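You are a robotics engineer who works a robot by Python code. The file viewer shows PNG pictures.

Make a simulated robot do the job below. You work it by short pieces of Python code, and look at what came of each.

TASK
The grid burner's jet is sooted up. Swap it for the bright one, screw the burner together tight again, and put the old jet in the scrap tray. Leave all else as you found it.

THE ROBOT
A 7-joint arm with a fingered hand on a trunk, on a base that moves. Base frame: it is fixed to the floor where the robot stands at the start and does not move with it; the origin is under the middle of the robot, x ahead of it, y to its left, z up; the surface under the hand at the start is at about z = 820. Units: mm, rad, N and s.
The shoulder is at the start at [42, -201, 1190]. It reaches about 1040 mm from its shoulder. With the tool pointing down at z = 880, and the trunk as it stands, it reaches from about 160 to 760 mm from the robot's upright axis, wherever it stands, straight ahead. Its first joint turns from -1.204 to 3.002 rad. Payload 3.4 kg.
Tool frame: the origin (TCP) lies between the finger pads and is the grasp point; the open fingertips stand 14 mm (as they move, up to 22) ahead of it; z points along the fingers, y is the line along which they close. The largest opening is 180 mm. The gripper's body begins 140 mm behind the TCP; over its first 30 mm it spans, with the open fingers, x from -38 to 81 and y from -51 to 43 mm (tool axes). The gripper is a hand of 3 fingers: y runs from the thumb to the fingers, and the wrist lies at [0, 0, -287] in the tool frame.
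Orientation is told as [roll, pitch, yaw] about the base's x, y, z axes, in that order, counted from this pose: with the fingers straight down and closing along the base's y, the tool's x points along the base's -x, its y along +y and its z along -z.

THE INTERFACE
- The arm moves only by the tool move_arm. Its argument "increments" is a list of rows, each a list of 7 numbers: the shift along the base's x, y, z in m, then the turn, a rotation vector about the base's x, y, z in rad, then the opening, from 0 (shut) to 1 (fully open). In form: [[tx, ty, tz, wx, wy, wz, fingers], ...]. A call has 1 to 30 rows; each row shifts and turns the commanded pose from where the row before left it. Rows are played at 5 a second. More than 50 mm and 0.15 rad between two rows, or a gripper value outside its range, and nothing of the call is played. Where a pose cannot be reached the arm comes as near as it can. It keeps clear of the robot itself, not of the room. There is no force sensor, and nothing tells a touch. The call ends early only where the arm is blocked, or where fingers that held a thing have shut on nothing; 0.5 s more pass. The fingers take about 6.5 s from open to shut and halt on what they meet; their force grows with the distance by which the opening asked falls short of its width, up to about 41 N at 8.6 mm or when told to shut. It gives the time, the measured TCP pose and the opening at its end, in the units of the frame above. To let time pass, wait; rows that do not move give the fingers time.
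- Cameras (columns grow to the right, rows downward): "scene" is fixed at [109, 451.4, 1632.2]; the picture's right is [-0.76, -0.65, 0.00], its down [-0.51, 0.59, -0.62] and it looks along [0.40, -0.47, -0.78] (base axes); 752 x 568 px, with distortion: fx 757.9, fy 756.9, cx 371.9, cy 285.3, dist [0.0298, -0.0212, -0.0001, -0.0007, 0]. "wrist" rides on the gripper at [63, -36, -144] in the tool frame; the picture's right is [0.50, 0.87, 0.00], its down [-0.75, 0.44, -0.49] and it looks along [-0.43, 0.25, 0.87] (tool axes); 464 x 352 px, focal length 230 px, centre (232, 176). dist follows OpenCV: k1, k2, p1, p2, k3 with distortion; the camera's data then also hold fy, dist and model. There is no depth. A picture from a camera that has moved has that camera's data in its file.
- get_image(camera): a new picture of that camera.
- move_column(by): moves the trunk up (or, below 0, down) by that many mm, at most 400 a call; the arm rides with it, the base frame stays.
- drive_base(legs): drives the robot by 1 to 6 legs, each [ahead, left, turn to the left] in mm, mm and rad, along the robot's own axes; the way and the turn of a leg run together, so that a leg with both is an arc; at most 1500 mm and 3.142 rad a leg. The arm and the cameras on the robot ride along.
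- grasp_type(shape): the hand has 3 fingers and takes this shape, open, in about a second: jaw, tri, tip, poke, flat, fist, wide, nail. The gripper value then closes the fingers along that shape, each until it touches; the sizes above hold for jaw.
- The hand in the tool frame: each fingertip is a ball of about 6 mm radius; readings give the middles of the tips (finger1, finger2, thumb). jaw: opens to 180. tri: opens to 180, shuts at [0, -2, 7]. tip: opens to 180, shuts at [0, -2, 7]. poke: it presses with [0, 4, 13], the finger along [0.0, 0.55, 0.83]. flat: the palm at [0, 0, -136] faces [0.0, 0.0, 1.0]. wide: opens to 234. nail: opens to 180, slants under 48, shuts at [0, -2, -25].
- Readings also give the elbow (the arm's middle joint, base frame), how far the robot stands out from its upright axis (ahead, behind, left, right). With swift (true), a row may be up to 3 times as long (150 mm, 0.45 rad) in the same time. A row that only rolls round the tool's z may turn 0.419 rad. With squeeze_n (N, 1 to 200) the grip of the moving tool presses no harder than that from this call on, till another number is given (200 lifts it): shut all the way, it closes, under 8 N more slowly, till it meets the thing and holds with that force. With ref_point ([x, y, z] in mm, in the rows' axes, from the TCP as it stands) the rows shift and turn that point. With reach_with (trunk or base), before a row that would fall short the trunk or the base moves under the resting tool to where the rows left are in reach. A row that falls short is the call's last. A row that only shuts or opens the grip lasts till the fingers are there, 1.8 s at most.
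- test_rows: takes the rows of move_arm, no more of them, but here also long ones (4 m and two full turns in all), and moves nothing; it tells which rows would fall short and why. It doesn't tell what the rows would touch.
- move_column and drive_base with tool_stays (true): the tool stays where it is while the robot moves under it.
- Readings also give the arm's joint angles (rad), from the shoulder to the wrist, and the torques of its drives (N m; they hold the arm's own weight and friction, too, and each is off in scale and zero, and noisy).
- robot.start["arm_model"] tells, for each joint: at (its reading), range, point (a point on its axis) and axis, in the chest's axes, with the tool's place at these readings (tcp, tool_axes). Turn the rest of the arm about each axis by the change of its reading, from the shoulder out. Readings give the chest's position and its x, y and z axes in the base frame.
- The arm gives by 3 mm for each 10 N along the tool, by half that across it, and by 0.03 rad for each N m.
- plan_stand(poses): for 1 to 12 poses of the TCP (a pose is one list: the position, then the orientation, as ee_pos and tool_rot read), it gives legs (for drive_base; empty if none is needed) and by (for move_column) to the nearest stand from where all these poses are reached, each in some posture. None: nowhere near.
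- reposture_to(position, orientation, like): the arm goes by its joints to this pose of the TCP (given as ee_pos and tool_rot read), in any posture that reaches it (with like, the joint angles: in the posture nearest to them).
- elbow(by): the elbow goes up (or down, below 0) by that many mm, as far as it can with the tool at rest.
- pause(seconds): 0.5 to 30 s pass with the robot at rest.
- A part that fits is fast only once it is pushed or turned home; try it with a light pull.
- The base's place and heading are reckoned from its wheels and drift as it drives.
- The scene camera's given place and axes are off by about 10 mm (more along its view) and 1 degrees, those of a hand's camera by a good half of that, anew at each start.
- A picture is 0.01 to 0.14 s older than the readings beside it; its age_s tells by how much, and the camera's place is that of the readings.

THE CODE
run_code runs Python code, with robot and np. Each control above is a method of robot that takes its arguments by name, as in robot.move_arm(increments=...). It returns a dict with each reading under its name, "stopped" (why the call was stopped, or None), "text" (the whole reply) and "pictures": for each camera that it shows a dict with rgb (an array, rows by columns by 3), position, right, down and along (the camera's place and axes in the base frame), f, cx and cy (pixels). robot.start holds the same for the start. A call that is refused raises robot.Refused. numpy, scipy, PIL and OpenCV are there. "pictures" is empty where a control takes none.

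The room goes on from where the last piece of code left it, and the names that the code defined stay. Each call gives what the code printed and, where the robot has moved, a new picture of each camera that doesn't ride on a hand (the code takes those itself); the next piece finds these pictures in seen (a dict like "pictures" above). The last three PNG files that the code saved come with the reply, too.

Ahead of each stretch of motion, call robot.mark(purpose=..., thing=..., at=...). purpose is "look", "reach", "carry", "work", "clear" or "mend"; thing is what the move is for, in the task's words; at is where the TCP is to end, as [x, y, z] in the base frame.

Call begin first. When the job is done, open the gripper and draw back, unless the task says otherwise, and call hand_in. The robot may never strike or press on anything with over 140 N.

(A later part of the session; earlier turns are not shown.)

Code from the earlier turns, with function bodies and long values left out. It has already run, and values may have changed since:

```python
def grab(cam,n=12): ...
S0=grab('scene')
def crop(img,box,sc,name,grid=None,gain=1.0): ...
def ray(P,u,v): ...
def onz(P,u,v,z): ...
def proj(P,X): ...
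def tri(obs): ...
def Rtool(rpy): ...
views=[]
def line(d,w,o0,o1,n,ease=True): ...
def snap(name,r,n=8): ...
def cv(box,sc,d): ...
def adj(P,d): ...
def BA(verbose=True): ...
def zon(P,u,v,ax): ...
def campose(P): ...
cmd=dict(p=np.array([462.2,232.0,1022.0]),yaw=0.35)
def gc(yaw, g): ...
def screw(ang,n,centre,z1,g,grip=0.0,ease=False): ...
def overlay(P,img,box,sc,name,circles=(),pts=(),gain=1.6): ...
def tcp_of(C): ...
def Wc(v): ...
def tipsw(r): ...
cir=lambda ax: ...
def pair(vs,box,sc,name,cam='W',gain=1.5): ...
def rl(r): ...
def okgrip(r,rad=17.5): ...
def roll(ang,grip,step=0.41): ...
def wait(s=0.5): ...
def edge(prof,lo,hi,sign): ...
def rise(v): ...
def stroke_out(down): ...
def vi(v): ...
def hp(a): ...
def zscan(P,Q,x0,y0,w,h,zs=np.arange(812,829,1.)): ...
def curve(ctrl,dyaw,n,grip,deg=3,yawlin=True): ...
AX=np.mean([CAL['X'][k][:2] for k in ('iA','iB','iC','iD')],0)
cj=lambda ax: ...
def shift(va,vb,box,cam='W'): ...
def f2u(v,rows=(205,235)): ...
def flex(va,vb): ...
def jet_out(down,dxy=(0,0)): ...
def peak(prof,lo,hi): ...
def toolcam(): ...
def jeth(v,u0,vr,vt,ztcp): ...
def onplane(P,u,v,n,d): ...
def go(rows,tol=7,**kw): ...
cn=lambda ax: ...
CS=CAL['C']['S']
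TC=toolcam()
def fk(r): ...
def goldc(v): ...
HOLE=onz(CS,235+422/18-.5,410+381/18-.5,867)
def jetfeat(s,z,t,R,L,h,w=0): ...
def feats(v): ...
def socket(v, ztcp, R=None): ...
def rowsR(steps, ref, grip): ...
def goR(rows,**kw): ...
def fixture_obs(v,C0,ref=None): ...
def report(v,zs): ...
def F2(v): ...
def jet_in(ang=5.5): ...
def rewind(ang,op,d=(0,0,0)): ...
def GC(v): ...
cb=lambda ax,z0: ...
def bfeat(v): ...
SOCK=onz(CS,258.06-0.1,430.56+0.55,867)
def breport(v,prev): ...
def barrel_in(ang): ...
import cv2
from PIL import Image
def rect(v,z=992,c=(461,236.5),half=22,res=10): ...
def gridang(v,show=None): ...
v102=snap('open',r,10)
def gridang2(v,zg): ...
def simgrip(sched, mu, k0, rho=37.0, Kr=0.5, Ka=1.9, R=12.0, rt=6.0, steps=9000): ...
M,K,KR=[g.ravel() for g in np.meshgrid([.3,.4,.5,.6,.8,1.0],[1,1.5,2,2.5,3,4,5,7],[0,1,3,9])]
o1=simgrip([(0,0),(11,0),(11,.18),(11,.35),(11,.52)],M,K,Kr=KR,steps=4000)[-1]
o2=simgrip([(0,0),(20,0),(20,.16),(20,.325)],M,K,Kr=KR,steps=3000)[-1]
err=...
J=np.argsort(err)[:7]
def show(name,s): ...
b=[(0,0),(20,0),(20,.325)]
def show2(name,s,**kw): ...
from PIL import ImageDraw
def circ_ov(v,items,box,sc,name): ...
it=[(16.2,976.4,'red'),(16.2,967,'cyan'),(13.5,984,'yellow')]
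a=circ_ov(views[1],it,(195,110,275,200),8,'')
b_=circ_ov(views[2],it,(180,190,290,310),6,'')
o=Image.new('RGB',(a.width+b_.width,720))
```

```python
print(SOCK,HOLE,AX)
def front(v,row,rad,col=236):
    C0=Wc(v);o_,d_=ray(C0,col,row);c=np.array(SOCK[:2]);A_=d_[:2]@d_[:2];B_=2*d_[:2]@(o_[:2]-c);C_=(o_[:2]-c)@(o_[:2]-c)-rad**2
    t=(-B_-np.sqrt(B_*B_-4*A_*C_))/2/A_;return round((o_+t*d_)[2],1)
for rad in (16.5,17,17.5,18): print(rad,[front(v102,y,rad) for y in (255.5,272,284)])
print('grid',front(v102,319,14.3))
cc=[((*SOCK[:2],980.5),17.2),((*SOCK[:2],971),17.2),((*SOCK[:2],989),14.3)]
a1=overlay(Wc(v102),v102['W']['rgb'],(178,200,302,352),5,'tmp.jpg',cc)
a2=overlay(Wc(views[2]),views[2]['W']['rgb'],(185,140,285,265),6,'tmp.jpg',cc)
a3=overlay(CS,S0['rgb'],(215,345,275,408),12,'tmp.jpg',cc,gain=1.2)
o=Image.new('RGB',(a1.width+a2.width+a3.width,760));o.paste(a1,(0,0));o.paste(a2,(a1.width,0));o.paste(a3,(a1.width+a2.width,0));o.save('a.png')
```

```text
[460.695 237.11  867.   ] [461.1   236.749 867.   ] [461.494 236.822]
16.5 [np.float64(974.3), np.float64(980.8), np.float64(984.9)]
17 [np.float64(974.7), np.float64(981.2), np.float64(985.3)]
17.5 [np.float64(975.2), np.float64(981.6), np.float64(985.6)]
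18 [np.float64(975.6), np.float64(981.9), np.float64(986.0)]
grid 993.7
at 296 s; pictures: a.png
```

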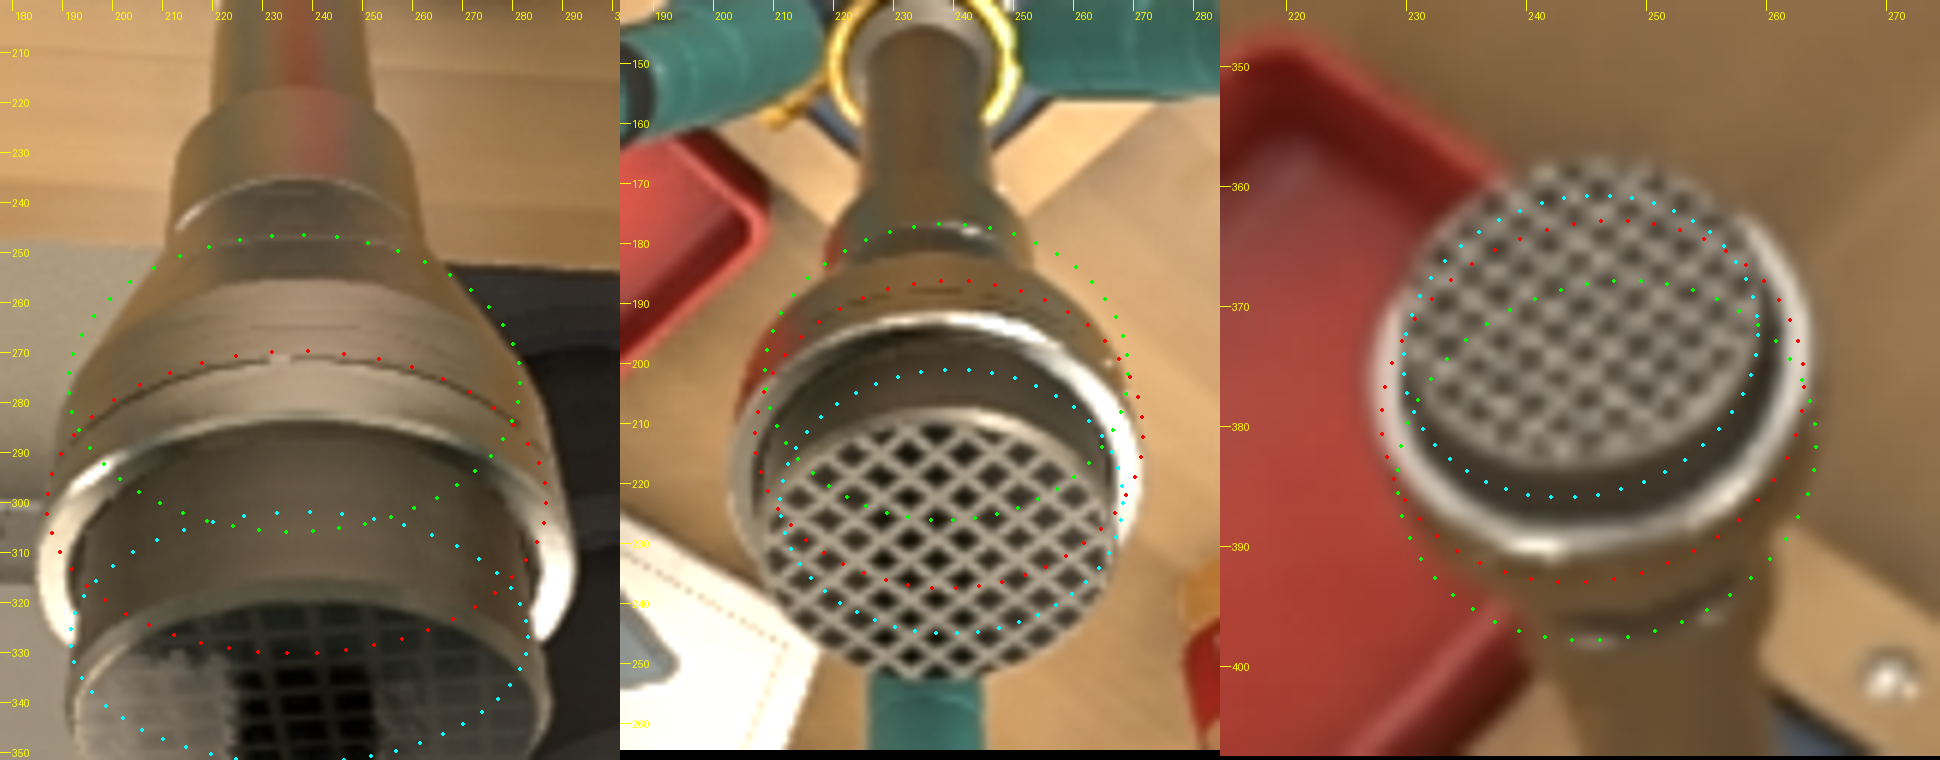

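```python
robot.mark(purpose='reach',thing='burner barrel',at=[460.8,236.8,987.5])
d_=np.array([460.8,236.8,986.5])-cmd['p']
r=goR([[0,0,0,0,0,0,0.24]]+line(d_,[0,0,0],0.28,0.28,7)+[[0,0,0,0,0,0,0.28]]);print(rl(r))
v105=snap('at head',r,10);print(campose(v105['W']))
tcp=np.array(r['ee_pos'])
cc=[((*SOCK[:2],985.5),17.6),((*SOCK[:2],975),17.4),((*SOCK[:2],993.5),14.5)]
a1=overlay(Wc(v105),v105['W']['rgb'],(180,60,290,200),6,'tmp.jpg',cc,gain=1.3)
a3=overlay(CS,v105['S']['rgb'],(195,320,300,460),6,'tmp.jpg',cc,gain=1.4)
o=Image.new('RGB',(a1.width+a3.width,840));o.paste(a1,(0,0));o.paste(a3,(a1.width,0));o.save('a.png')
```

```text
cmd [460.8 236.8 986.5] 2.45 | time=298.7 ee_pos=[460.5, 236.1, 987.1] tool_rot=[-0.002, 0.004, 2.456] opening=50.8 fingertips=[[26.9, 15.7, 7.3], [-26.5, 16.3, 6.6], [-0.4, -31.4, 6.9]] joint angles=[1.941, -0.147, -1.77, 1.218, -1.21, 1.456, 0.428] joint torques=[24.1, 2.97, 7.89, -4.3, 0.99, 0.15, 0.07] stopped=None elbow=[400.4, -116.5, 1306.2] stands out=[570.0, 256.0, 303.0, 269.0] chest position=[24.1, -0.8, 1200.6]
('radial', array([31.145, 31.099, 31.4  ]), 'lateral', array([ 0.146, -0.866, -0.4  ]), 'z', array([7.3, 6.6, 6.9]))
(array([462.112, 236.82 , 987.282]), array([-0.002,  0.004,  2.456]))
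at 299 s; pictures: scene, a.png
```

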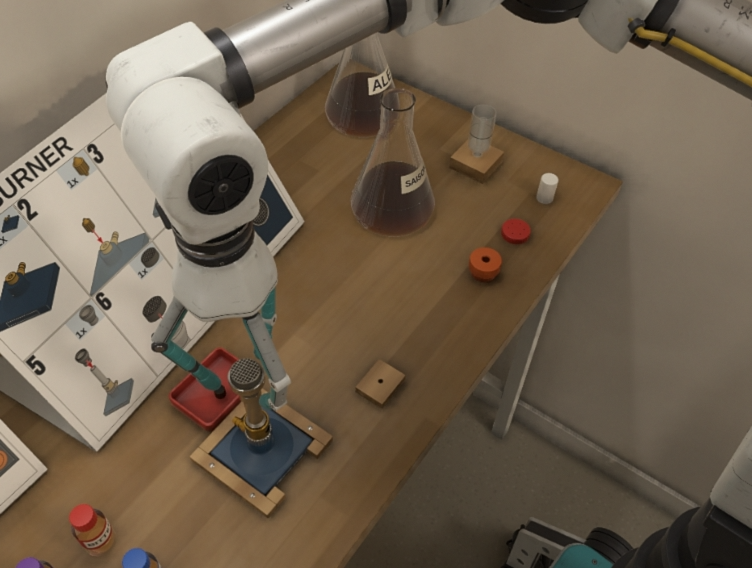

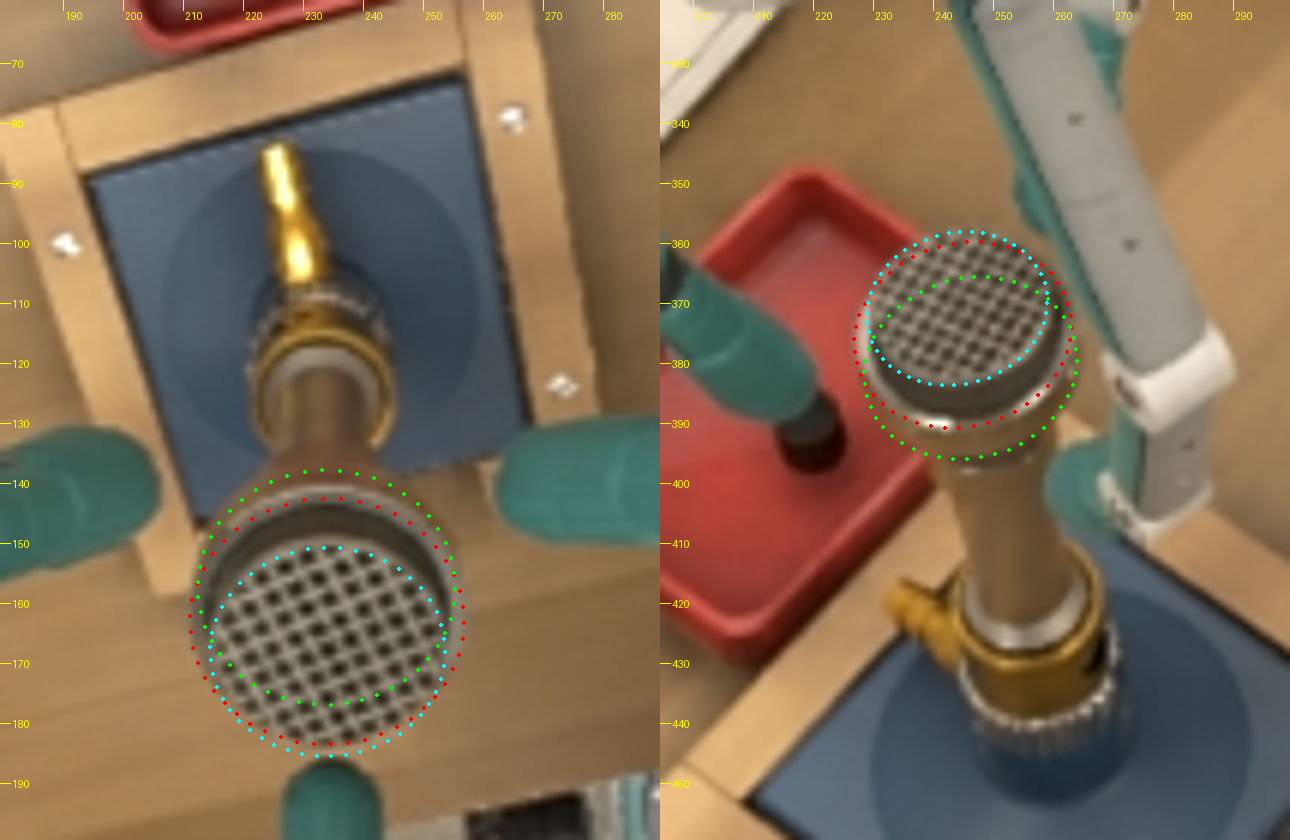

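```python
print('head centre in tool frame',onz(TC,233.8,166.2,987.2-993.5))
def gang(C0,img,c=None,z=993.5):
    c=SOCK[:2] if c is None else c
    xs=np.arange(-15,15,0.15);X,Y=np.meshgrid(xs,-xs)
    uv=proj(C0,np.stack([X+c[0],Y+c[1],np.full_like(X,z)],-1).reshape(-1,3)).reshape(*X.shape,2).astype(np.float32)
    I=cv2.remap(np.asarray(img,np.float32),uv[...,0],uv[...,1],cv2.INTER_CUBIC)
    G=np.log(np.clip(I.mean(2),0,None)+8);H=G-cv2.GaussianBlur(G,(0,0),8)
    rr=np.hypot(X,Y);w=rr<11.5;Xw,Yw,Hw=X[w][::3],Y[w][::3],(H*np.cos(rr/11.5*np.pi/2))[w][::3]
    out=[]
    for off in (0,90):
        best=(0,0,0)
        for ad in np.arange(-45,45,0.25):
            a=np.radians(ad+off);t=Xw*np.cos(a)+Yw*np.sin(a)
            for p in np.arange(2.9,3.5,0.1):
                s=abs((Hw*np.exp(2j*np.pi*t/p)).sum())
                if s>best[0]: best=(s,ad,p)
        out.append(np.round(best,2).tolist())
    return out,(out[0][1]+out[1][1])/2
print('orig scene',gang(CS,S0['rgb']));print('orig wrist',gang(Wc(views[1]),views[1]['W']['rgb']),gang(Wc(views[2]),views[2]['W']['rgb']))
print('now scene',gang(CS,v105['S']['rgb']));print('now wrist',gang(Wc(v105),v105['W']['rgb']))
def top(C0,img,z,half=62,res=5):
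    xs=np.arange(-half,half,1/res);X,Y=np.meshgrid(xs,-xs)
    uv=proj(C0,np.stack([X+SOCK[0],Y+SOCK[1],np.full_like(X,z)],-1).reshape(-1,3)).reshape(*X.shape,2).astype(np.float32)
    return np.clip(1.5*cv2.remap(np.asarray(img,np.float32),uv[...,0],uv[...,1],cv2.INTER_CUBIC),0,255).astype(np.uint8)
Image.fromarray(np.hstack([top(CS,S0['rgb'],834),top(CS,views[9]['S']['rgb'],834),top(CS,v105['S']['rgb'],834)])).save('a.png')
```

```text
head centre in tool frame [ 0.601 -0.681 -6.3  ]
orig scene ([[207.96, 5.25, 3.1], [230.23, 5.25, 3.1]], 5.25)
orig wrist ([[142.99, 5.5, 3.1], [142.17, 5.25, 3.1]], 5.375) ([[537.02, 5.25, 3.1], [528.99, 5.0, 3.1]], 5.125)
now scene ([[231.95, 16.0, 3.1], [223.59, 16.0, 3.1]], 16.0)
now wrist ([[410.5, 16.0, 3.1], [385.28, 16.25, 3.1]], 16.125)
at 299 s; pictures: a.png
```

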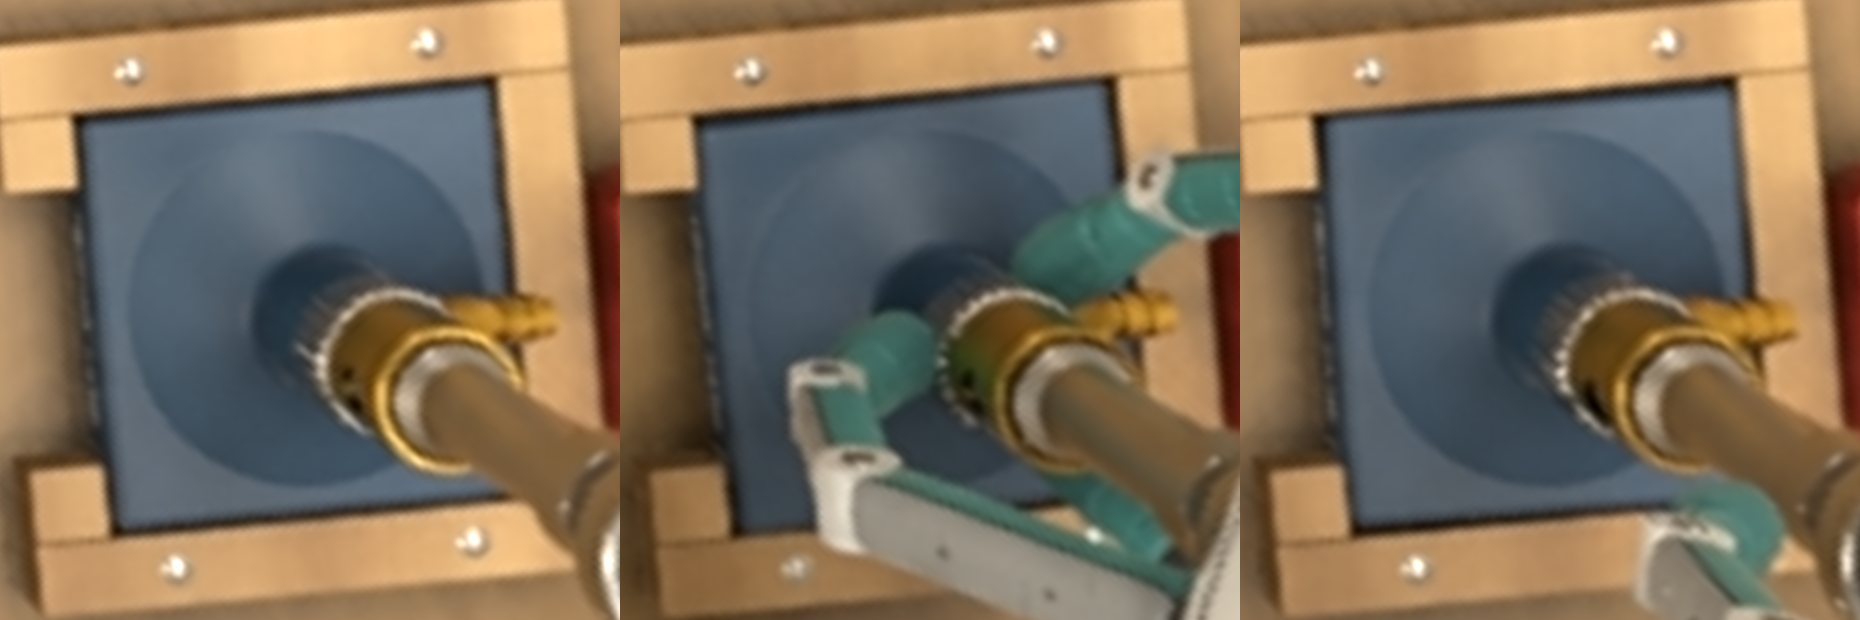

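```python
robot.mark(purpose='work',thing='burner barrel',at=[461.5,237,987])
r=goR([[0.0009,0.0003,0,0,0,0,0.24],[0,0,0,0,0,0,0.0]],squeeze_n=18);print(rl(r),okgrip(r,22))
v106=snap('head gripped',r,10);print(campose(v106['W']),gang(CS,v106['S']['rgb']),gang(Wc(v106),v106['W']['rgb']))
if okgrip(r,22):
    r=goR(roll(-0.3,0.0,0.076));print(rl(r))
    v107=snap('tighten',r,10);print(campose(v107['W']),gang(CS,v107['S']['rgb']),gang(Wc(v107),v107['W']['rgb']))
    pair([v105,v106,v107],(185,70,285,200),6,'a.png')
    pair([v105,v106,v107,dict(S=S0)],(215,350,290,460),6,'b.png',cam='S')
```

```text
cmd [461.7 237.1 986.5] 2.45 | time=300.1 ee_pos=[460.8, 236.4, 986.6] tool_rot=[-0.001, 0.004, 2.456] opening=36.0 fingertips=[[18.4, 11.7, 6.0], [-17.9, 9.7, 6.5], [-0.1, -20.9, 5.5]] joint angles=[1.941, -0.148, -1.77, 1.215, -1.21, 1.457, 0.426] joint torques=[23.96, 2.93, 8.84, -4.6, 0.74, 0.06, -0.04] stopped=None elbow=[400.4, -111.8, 1306.2] stands out=[570.0, 256.0, 301.0, 269.0] chest position=[24.1, -0.8, 1200.5]
('radial', array([21.784, 20.351, 20.9  ]), 'lateral', array([ 0.932,  0.55 , -0.1  ]), 'z', array([6. , 6.5, 5.5])) True
(array([462.363, 237.089, 986.782]), array([-0.   ,  0.005,  2.456])) ([[231.17, 16.0, 3.1], [222.67, 16.0, 3.1]], 16.0) ([[407.24, 16.25, 3.1], [386.7, 16.0, 3.1]], 16.125)
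cmd [461.7 237.1 986.5] 2.15 | time=301.5 ee_pos=[461.6, 237.3, 986.3] tool_rot=[-0.002, 0.002, 2.167] opening=35.9 fingertips=[[20.2, 7.5, 5.8], [-15.7, 13.3, 5.9], [-0.1, -20.9, 5.5]] joint angles=[1.955, -0.15, -1.791, 1.216, -1.189, 1.442, 0.71] joint torques=[24.84, 3.73, 7.98, -5.08, 0.7, 0.03, 0.32] stopped=None elbow=[399.1, -113.3, 1309.3] stands out=[570.0, 256.0, 286.0, 269.0] chest position=[24.0, -0.6, 1200.6]
('radial', array([21.243, 20.246, 20.9  ]), 'lateral', array([-3.605, -3.668, -0.1  ]), 'z', array([5.8, 5.9, 5.5]))
(array([461.836, 235.89 , 986.423]), array([-0.002,  0.005,  2.168])) ([[106.12, 10.0, 3.1], [115.46, 11.0, 3.1]], 10.5) ([[421.23, 10.75, 3.1], [424.56, 10.5, 3.1]], 10.625)
at 302 s; pictures: scene, a.png, b.png
```

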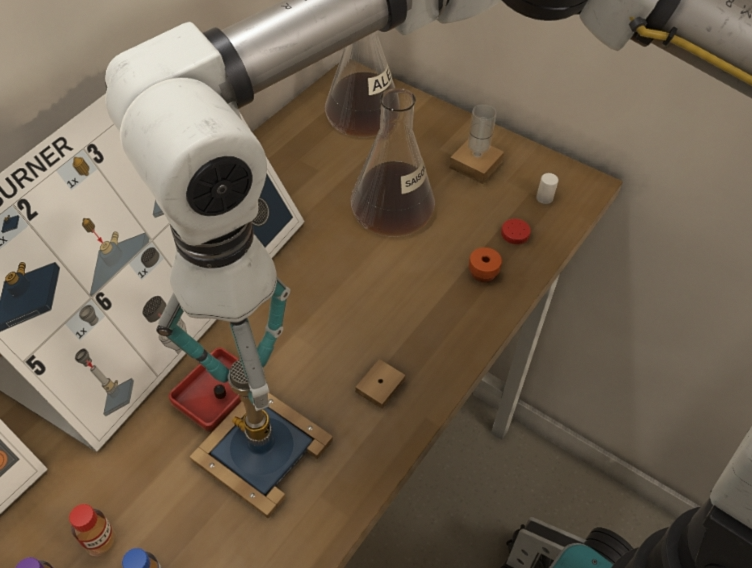

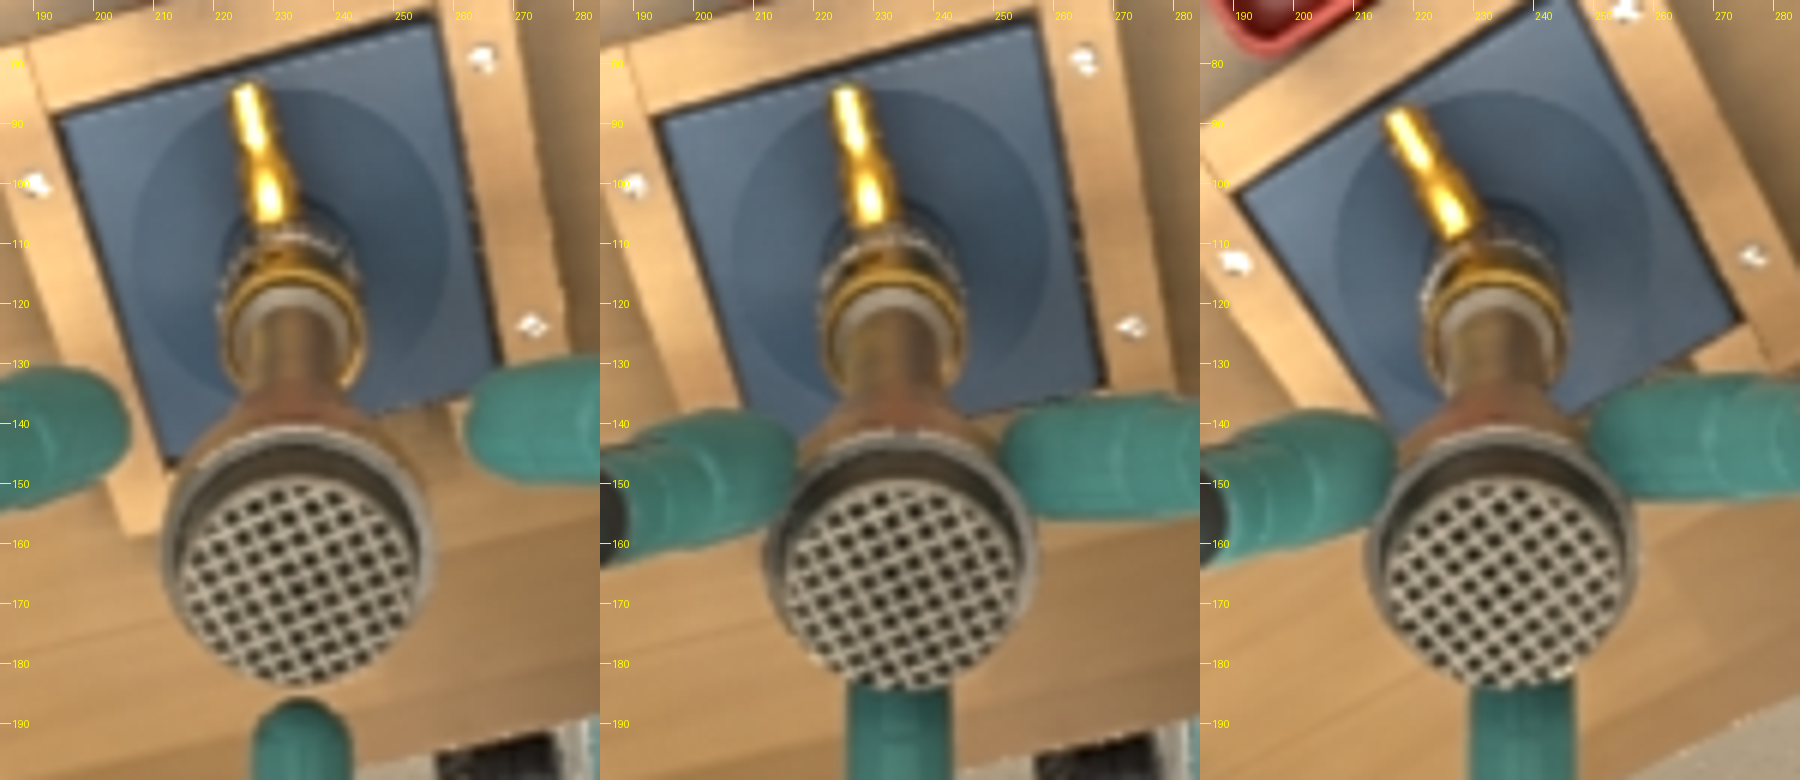

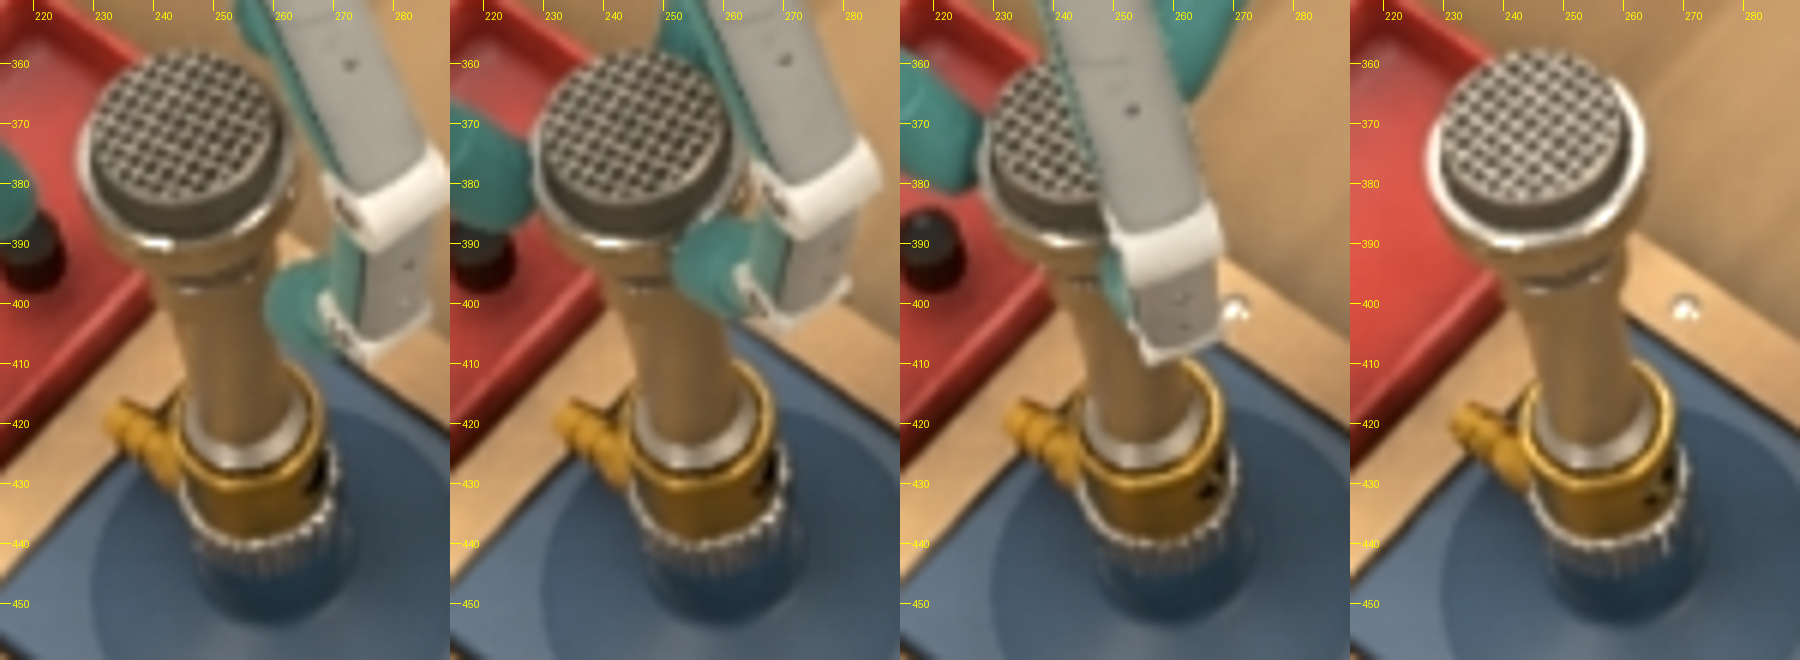

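```python
def tile(ids,box,sc,name,cam='W',gain=1.5,nc=4):
    ims=[crop(views[i][cam]['rgb'],box,sc,'tmp.jpg',10,gain) for i in ids]
    w_,h_=ims[0].size;o=Image.new('RGB',(w_*nc,h_*int(np.ceil(len(ims)/nc))))
    for k,im in enumerate(ims):
        ImageDraw.Draw(im).text((30,h_-16),f"{ids[k]} {views[ids[k]]['name']} {views[ids[k]]['r']['tool_rot'][2]}",fill='white');o.paste(im,((k%nc)*w_,(k//nc)*h_))
    o.save(name)
tile(range(80,92),(213,136,257,180),10,'a.png')
tile([33,34,35,36,37,38,39,40],(213,136,257,180),10,'b.png',gain=2.5)
tile(range(80,92),(240,412,276,448),12,'c.png',cam='S',gain=1.8)
import linecache
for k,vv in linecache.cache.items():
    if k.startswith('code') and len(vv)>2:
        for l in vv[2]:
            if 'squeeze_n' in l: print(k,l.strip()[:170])
```

```text
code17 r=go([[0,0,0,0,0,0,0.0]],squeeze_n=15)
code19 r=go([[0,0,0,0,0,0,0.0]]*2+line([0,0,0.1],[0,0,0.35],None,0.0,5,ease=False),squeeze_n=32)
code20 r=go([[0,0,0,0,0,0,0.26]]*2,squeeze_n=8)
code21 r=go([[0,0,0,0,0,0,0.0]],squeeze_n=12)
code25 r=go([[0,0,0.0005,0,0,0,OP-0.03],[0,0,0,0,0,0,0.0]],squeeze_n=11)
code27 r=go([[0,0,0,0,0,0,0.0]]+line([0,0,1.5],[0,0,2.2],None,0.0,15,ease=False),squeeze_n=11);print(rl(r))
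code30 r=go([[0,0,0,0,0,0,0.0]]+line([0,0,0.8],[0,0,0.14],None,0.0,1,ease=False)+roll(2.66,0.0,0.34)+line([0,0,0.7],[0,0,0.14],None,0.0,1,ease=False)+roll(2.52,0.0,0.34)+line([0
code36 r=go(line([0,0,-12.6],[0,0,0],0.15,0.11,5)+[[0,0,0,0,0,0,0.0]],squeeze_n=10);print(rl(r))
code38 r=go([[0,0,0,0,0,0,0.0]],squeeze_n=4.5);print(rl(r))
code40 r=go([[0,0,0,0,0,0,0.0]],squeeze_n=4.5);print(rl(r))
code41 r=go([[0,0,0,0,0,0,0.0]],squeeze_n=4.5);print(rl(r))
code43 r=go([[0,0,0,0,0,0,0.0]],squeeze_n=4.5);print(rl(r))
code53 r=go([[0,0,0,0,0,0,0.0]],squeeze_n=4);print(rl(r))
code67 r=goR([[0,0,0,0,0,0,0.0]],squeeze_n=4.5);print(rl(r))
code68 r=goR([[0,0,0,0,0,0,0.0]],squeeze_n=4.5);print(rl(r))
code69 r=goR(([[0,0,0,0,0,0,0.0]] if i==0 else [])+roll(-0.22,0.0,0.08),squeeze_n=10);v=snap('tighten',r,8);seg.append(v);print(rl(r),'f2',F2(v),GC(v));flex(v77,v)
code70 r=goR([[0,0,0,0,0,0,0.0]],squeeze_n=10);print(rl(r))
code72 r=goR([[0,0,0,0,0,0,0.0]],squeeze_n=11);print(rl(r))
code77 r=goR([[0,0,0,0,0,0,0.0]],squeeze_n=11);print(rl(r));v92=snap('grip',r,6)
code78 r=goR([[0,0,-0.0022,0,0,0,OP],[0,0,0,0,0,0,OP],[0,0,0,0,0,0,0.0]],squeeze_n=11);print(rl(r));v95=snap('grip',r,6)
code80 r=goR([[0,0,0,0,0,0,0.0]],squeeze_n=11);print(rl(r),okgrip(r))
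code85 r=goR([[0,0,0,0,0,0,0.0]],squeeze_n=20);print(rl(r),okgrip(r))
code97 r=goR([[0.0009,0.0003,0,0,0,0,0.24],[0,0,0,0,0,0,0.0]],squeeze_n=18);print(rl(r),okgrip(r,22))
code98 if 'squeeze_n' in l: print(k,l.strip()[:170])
at 302 s; pictures: a.png, b.png, c.png
```

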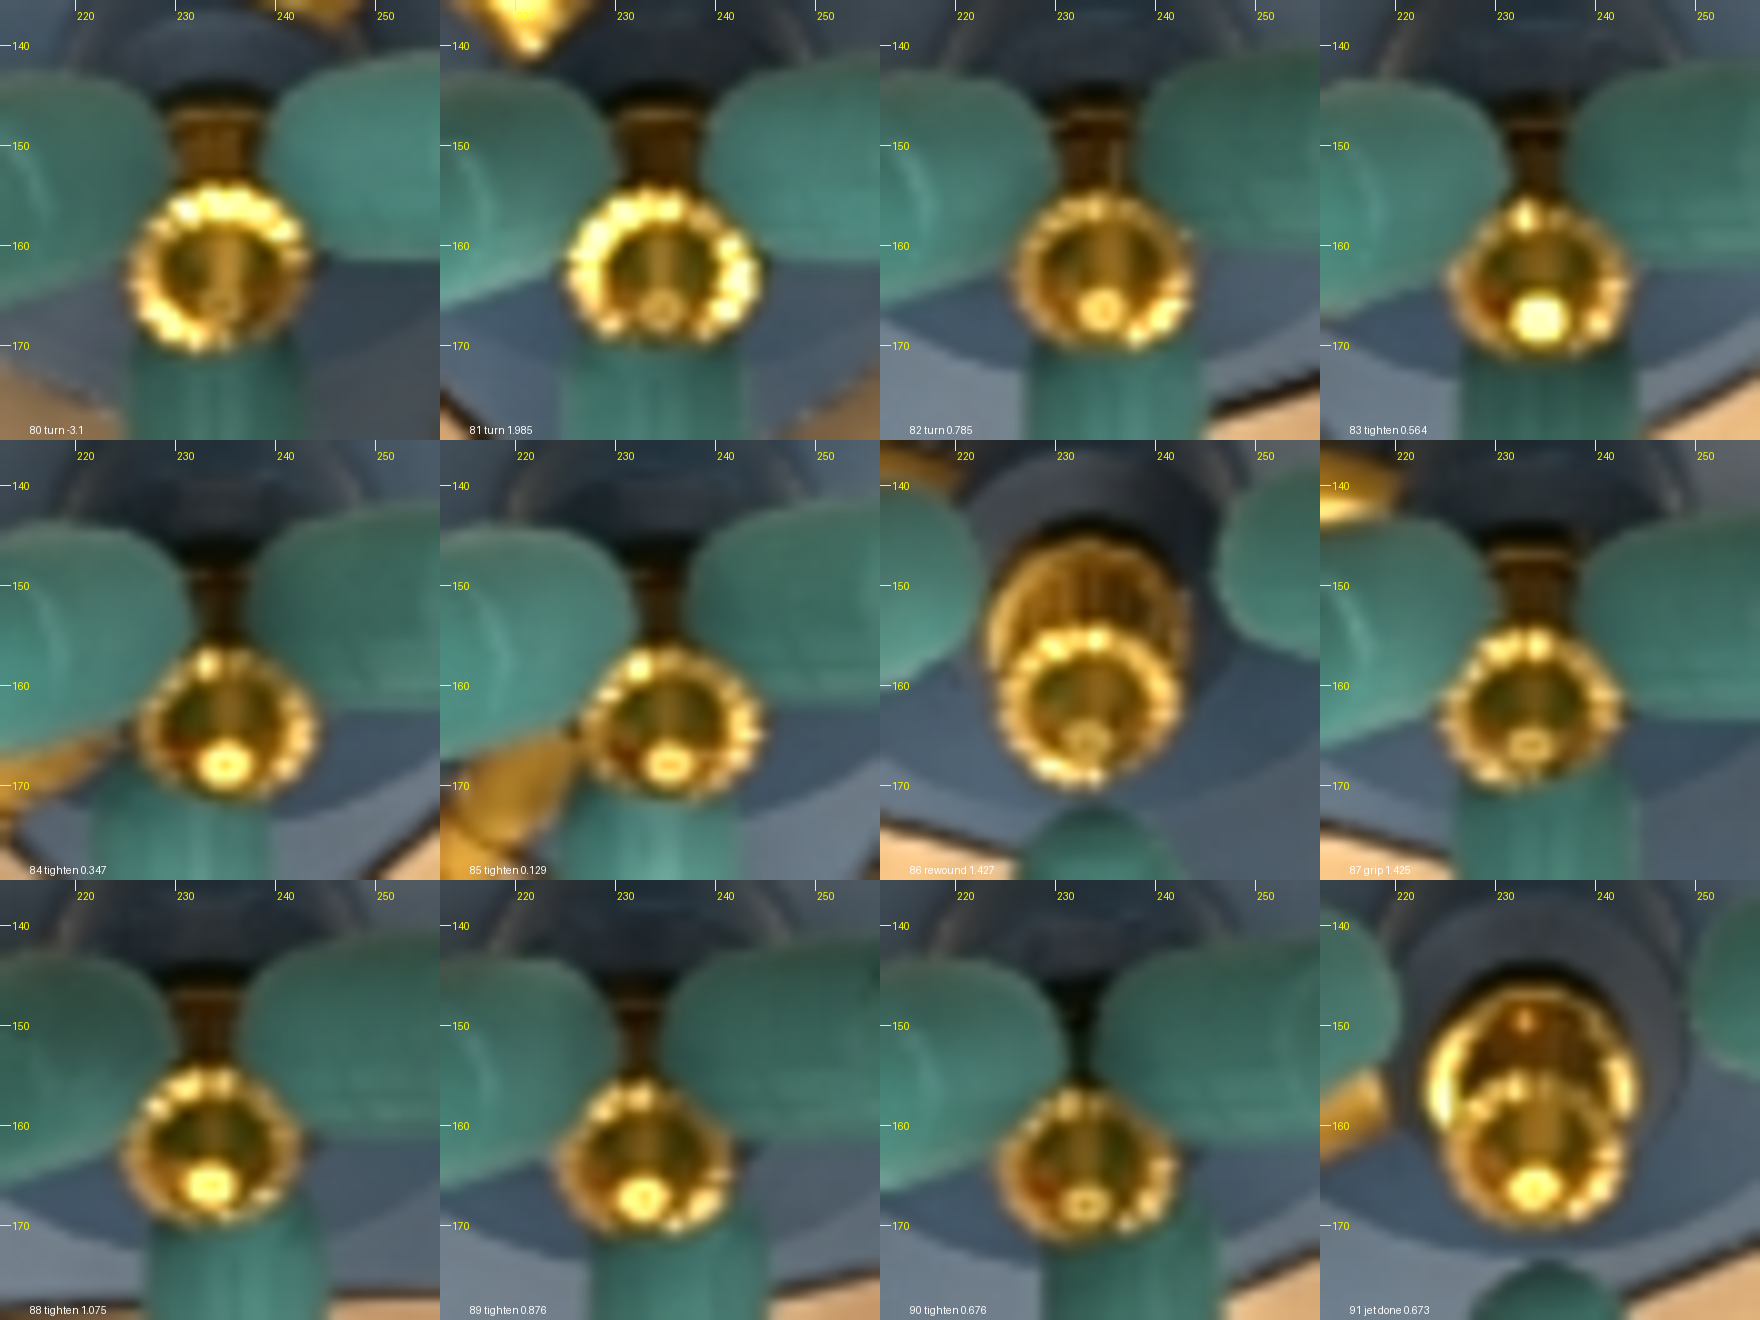

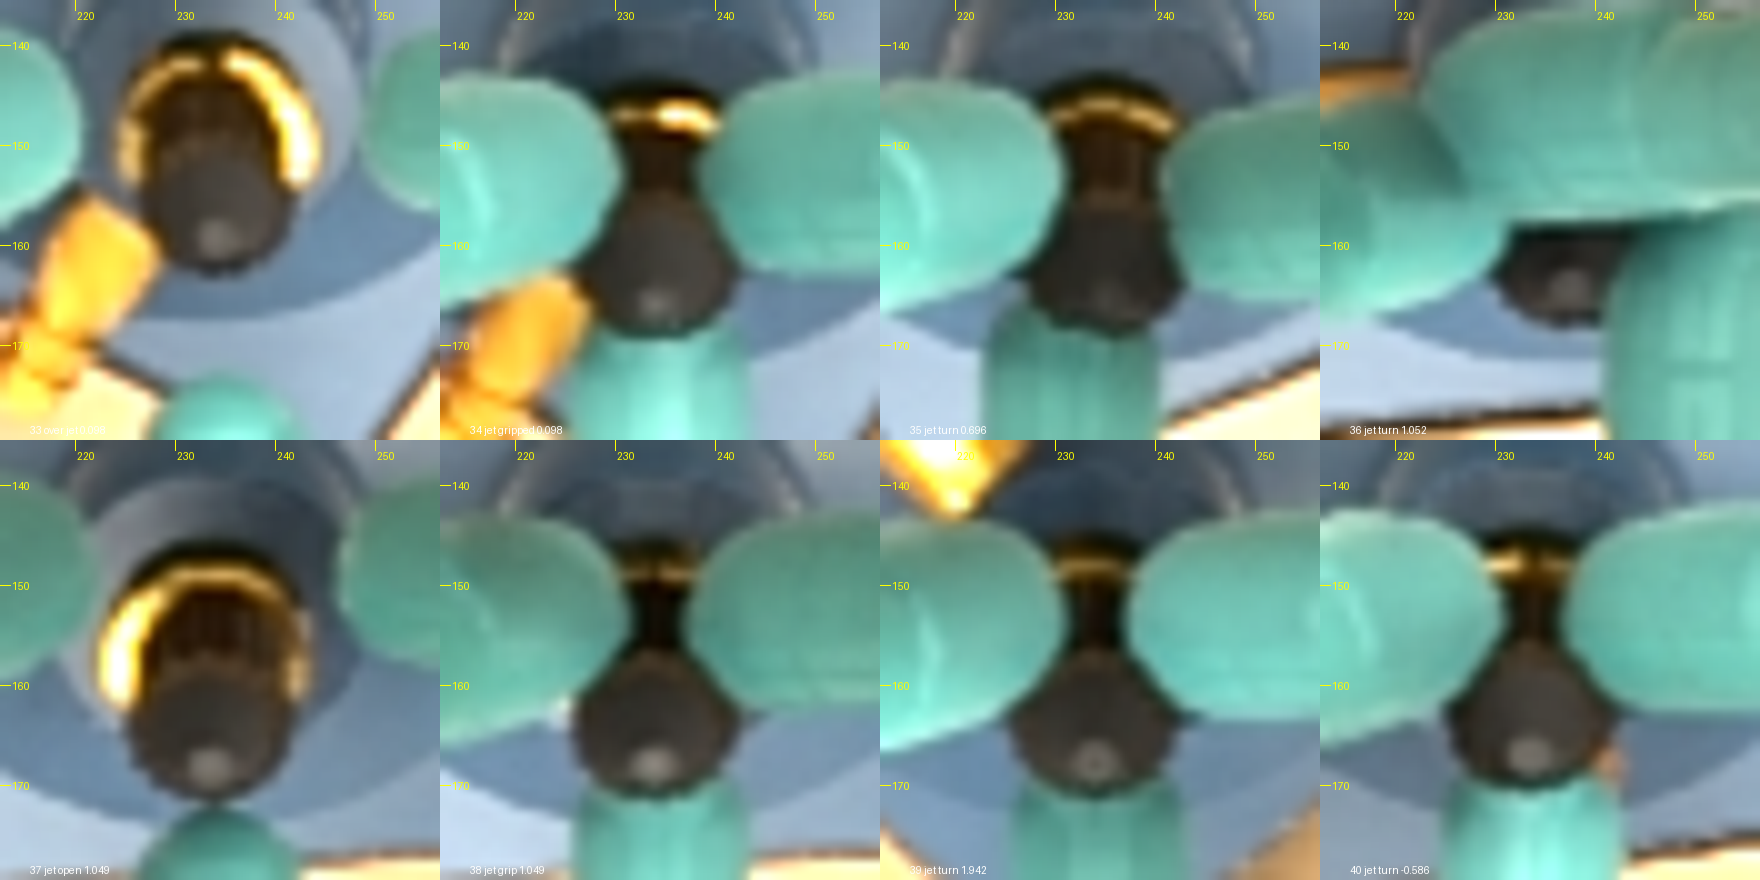

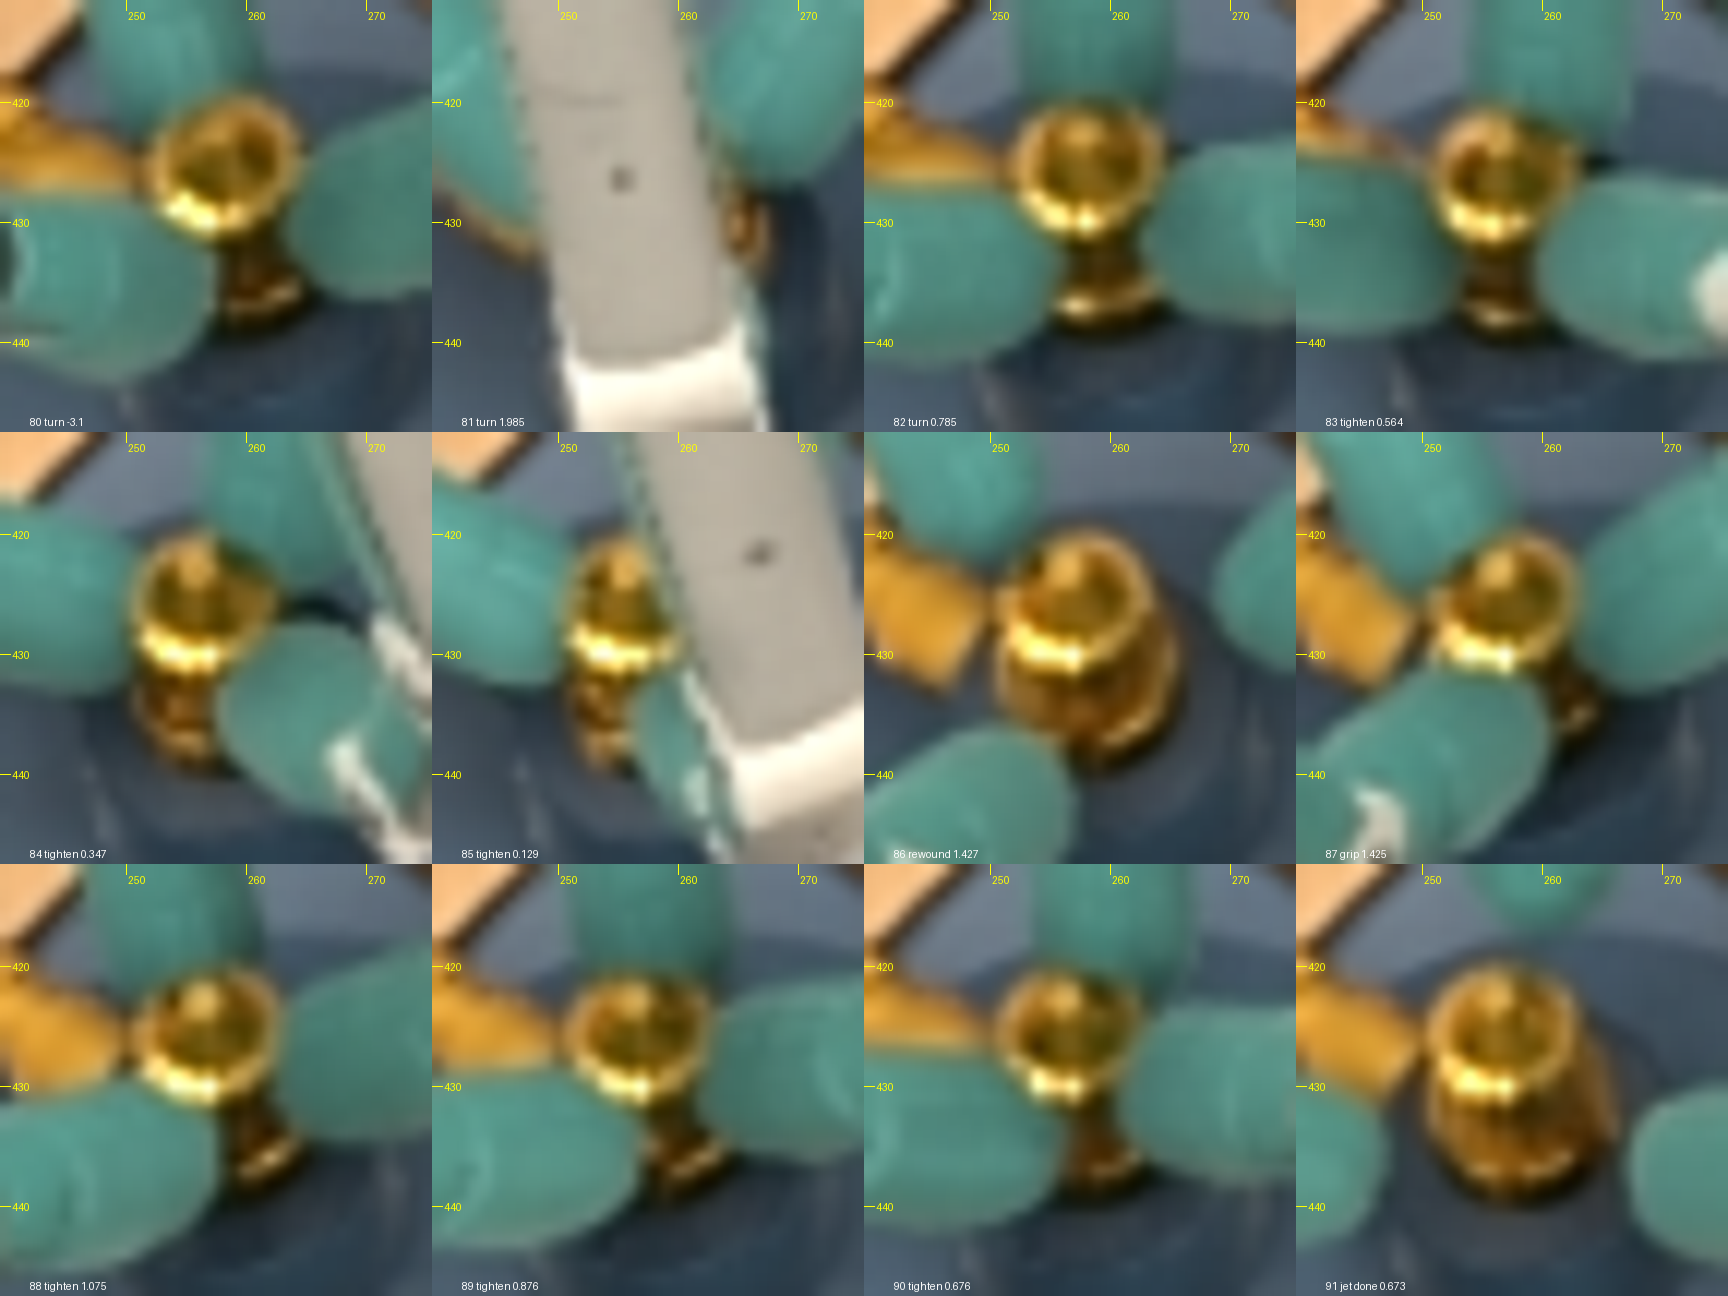

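```python
from scipy.ndimage import map_coordinates, gaussian_filter1d
from scipy.optimize import minimize
th=np.linspace(0,2*np.pi,360,endpoint=False)
def ringsig(v,zr=880.):
    C0=Wc(v);I=np.asarray(v['W']['rgb'],float);g=(I[...,0]-I[...,2])/(I.mean(2)+25)
    def samp(A,c,rad):
        uv=proj(C0,np.stack([c[0]+rad*np.cos(th),c[1]+rad*np.sin(th),np.full_like(th,zr)],1))
        return map_coordinates(A,[uv[:,1],uv[:,0]],order=3)
    c0=onz(C0,234,162.5,zr)[:2];Rch=np.minimum(I[...,0],130)
    f=lambda c:-(samp(Rch,c,5.7)-samp(Rch,c,7.4)).mean()
    c=minimize(f,c0,method='Nelder-Mead',options=dict(xatol=.02,fatol=.01,initial_simplex=[c0,c0+[.6,0],c0+[0,.6]])).x
    s=np.log(sum(samp(I[...,0]+I[...,1],c,rr) for rr in (5.6,6.0,6.4))+20)
    return s-gaussian_filter1d(s,10,mode='wrap'),c
sig={i:ringsig(views[i]) for i in range(77,92)}
for N in range(12,25): print(N,round(np.mean([abs((s*np.exp(1j*N*th)).mean()) for s,c in sig.values()])*1000,1),end=' | ')
N=max(range(12,25),key=lambda N:np.mean([abs((s*np.exp(1j*N*th)).mean()) for s,c in sig.values()]));print('\nN',N)
prev=None
for i,(s,c) in sig.items():
    z_=(s*np.exp(1j*N*th)).mean();yaw=np.degrees(views[i]['r']['tool_rot'][2]%(2*np.pi));ph=np.degrees(np.angle(z_))/N%(360/N)
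    print(i,views[i]['name'],round(yaw,1),'amp',round(abs(z_)*1000,1),'world',round(ph,1),'in hand',round((ph-yaw)%(360/N),1),np.round(c,1))
Image.fromarray(np.clip(128+np.repeat(np.repeat(np.array([s for s,c in sig.values()]),40,0),4,1)*700,0,255).astype(np.uint8)).save('a.png')
```

```text
12 15.3 | 13 16.4 | 14 14.0 | 15 13.2 | 16 19.0 | 17 7.2 | 18 10.3 | 19 7.4 | 20 5.3 | 21 4.4 | 22 2.6 | 23 2.5 | 24 2.0 | 
N 16
77 rewound 320.0 amp 20.0 world 16.7 in hand 11.7 [461.  235.5]
78 grip 319.8 amp 29.4 world 15.8 in hand 11.0 [460.7 235.7]
79 turn 251.1 amp 29.2 world 19.8 in hand 16.2 [460.5 235. ]
80 turn 182.4 amp 26.0 world 16.9 in hand 14.5 [460.6 235.7]
81 turn 113.7 amp 22.2 world 18.5 in hand 17.3 [461.1 235.6]
82 turn 45.0 amp 17.4 world 6.8 in hand 6.8 [460.8 235.9]
83 tighten 32.3 amp 7.3 world 22.1 in hand 12.3 [460.6 236.4]
84 tighten 19.9 amp 10.7 world 10.7 in hand 13.3 [461.3 237.5]
85 tighten 7.4 amp 24.1 world 8.3 in hand 0.9 [461.  237.1]
86 rewound 81.8 amp 21.2 world 8.8 in hand 17.1 [461.3 236.8]
87 grip 81.6 amp 19.8 world 10.2 in hand 18.5 [461.4 236.6]
88 tighten 61.6 amp 17.6 world 8.2 in hand 14.1 [461.7 237.7]
89 tighten 50.2 amp 15.3 world 8.9 in hand 3.7 [462.  237.8]
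90 tighten 38.7 amp 12.2 world 8.8 in hand 15.1 [460.7 237.2]
91 jet done 38.6 amp 12.5 world 10.0 in hand 16.4 [461.5 237.5]
at 302 s; pictures: a.png
```

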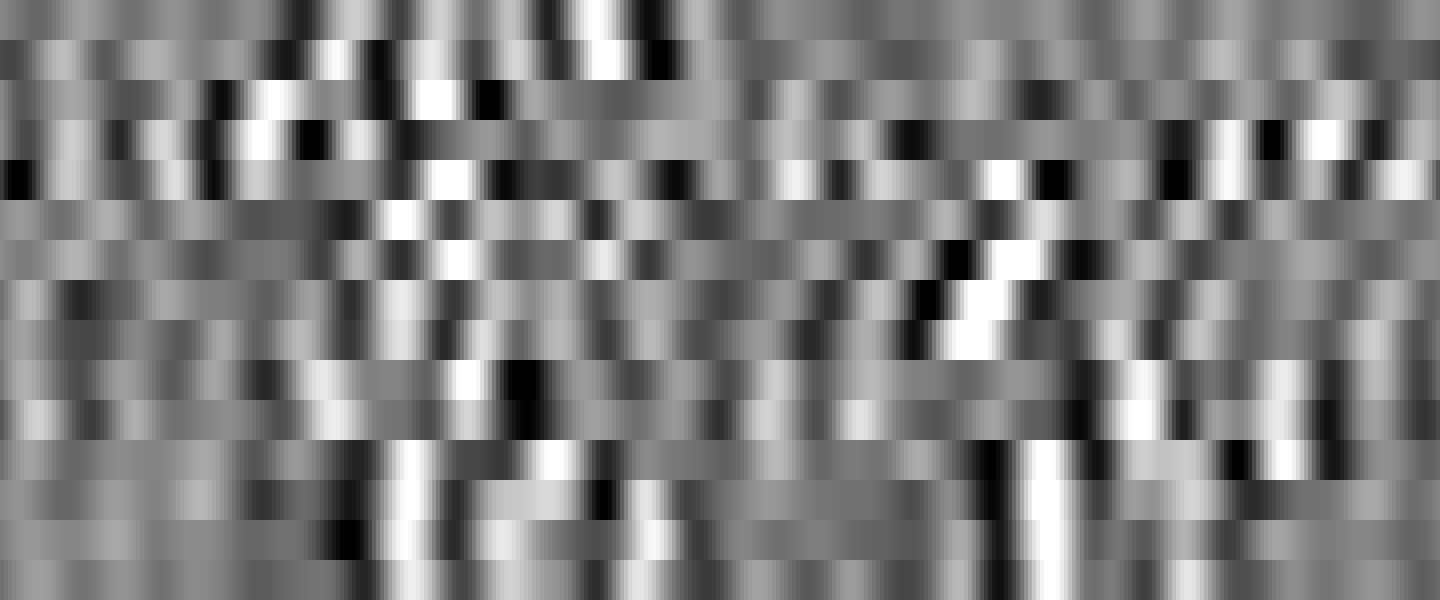

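```python
r=goR(roll(-0.2,0.0,0.067),squeeze_n=20);print(rl(r))
v108=snap('tighten',r,10);print(campose(v108['W']),gang(Wc(v108),v108['W']['rgb']))
pair([v106,v107,v108],(185,70,285,200),6,'a.png')
pair([v106,v107,v108,dict(S=S0)],(215,350,290,460),6,'b.png',cam='S')
```

```text
cmd [461.7 237.1 986.5] 1.95 | time=302.8 ee_pos=[462.1, 236.4, 986.2] tool_rot=[-0.004, 0.004, 1.965] opening=35.5 fingertips=[[17.8, 9.7, 5.6], [-15.7, 13.3, 5.9], [-0.7, -21.4, 5.9]] joint angles=[1.965, -0.15, -1.805, 1.222, -1.173, 1.429, 0.911] joint torques=[24.88, 3.58, 9.38, -6.02, 0.92, -0.34, 0.52] stopped=None elbow=[397.0, -113.1, 1316.1] stands out=[570.0, 256.0, 285.0, 269.0] chest position=[24.3, -0.9, 1200.5]
('radial', array([20.265, 20.246, 21.4  ]), 'lateral', array([-0.5  , -3.668, -0.7  ]), 'z', array([5.6, 5.9, 5.9]))
(array([461.906, 235.233, 987.752]), array([-0.003,  0.004,  1.964])) ([[440.59, 6.75, 3.1], [438.08, 6.75, 3.1]], 6.75)
at 303 s; pictures: scene, a.png, b.png
```

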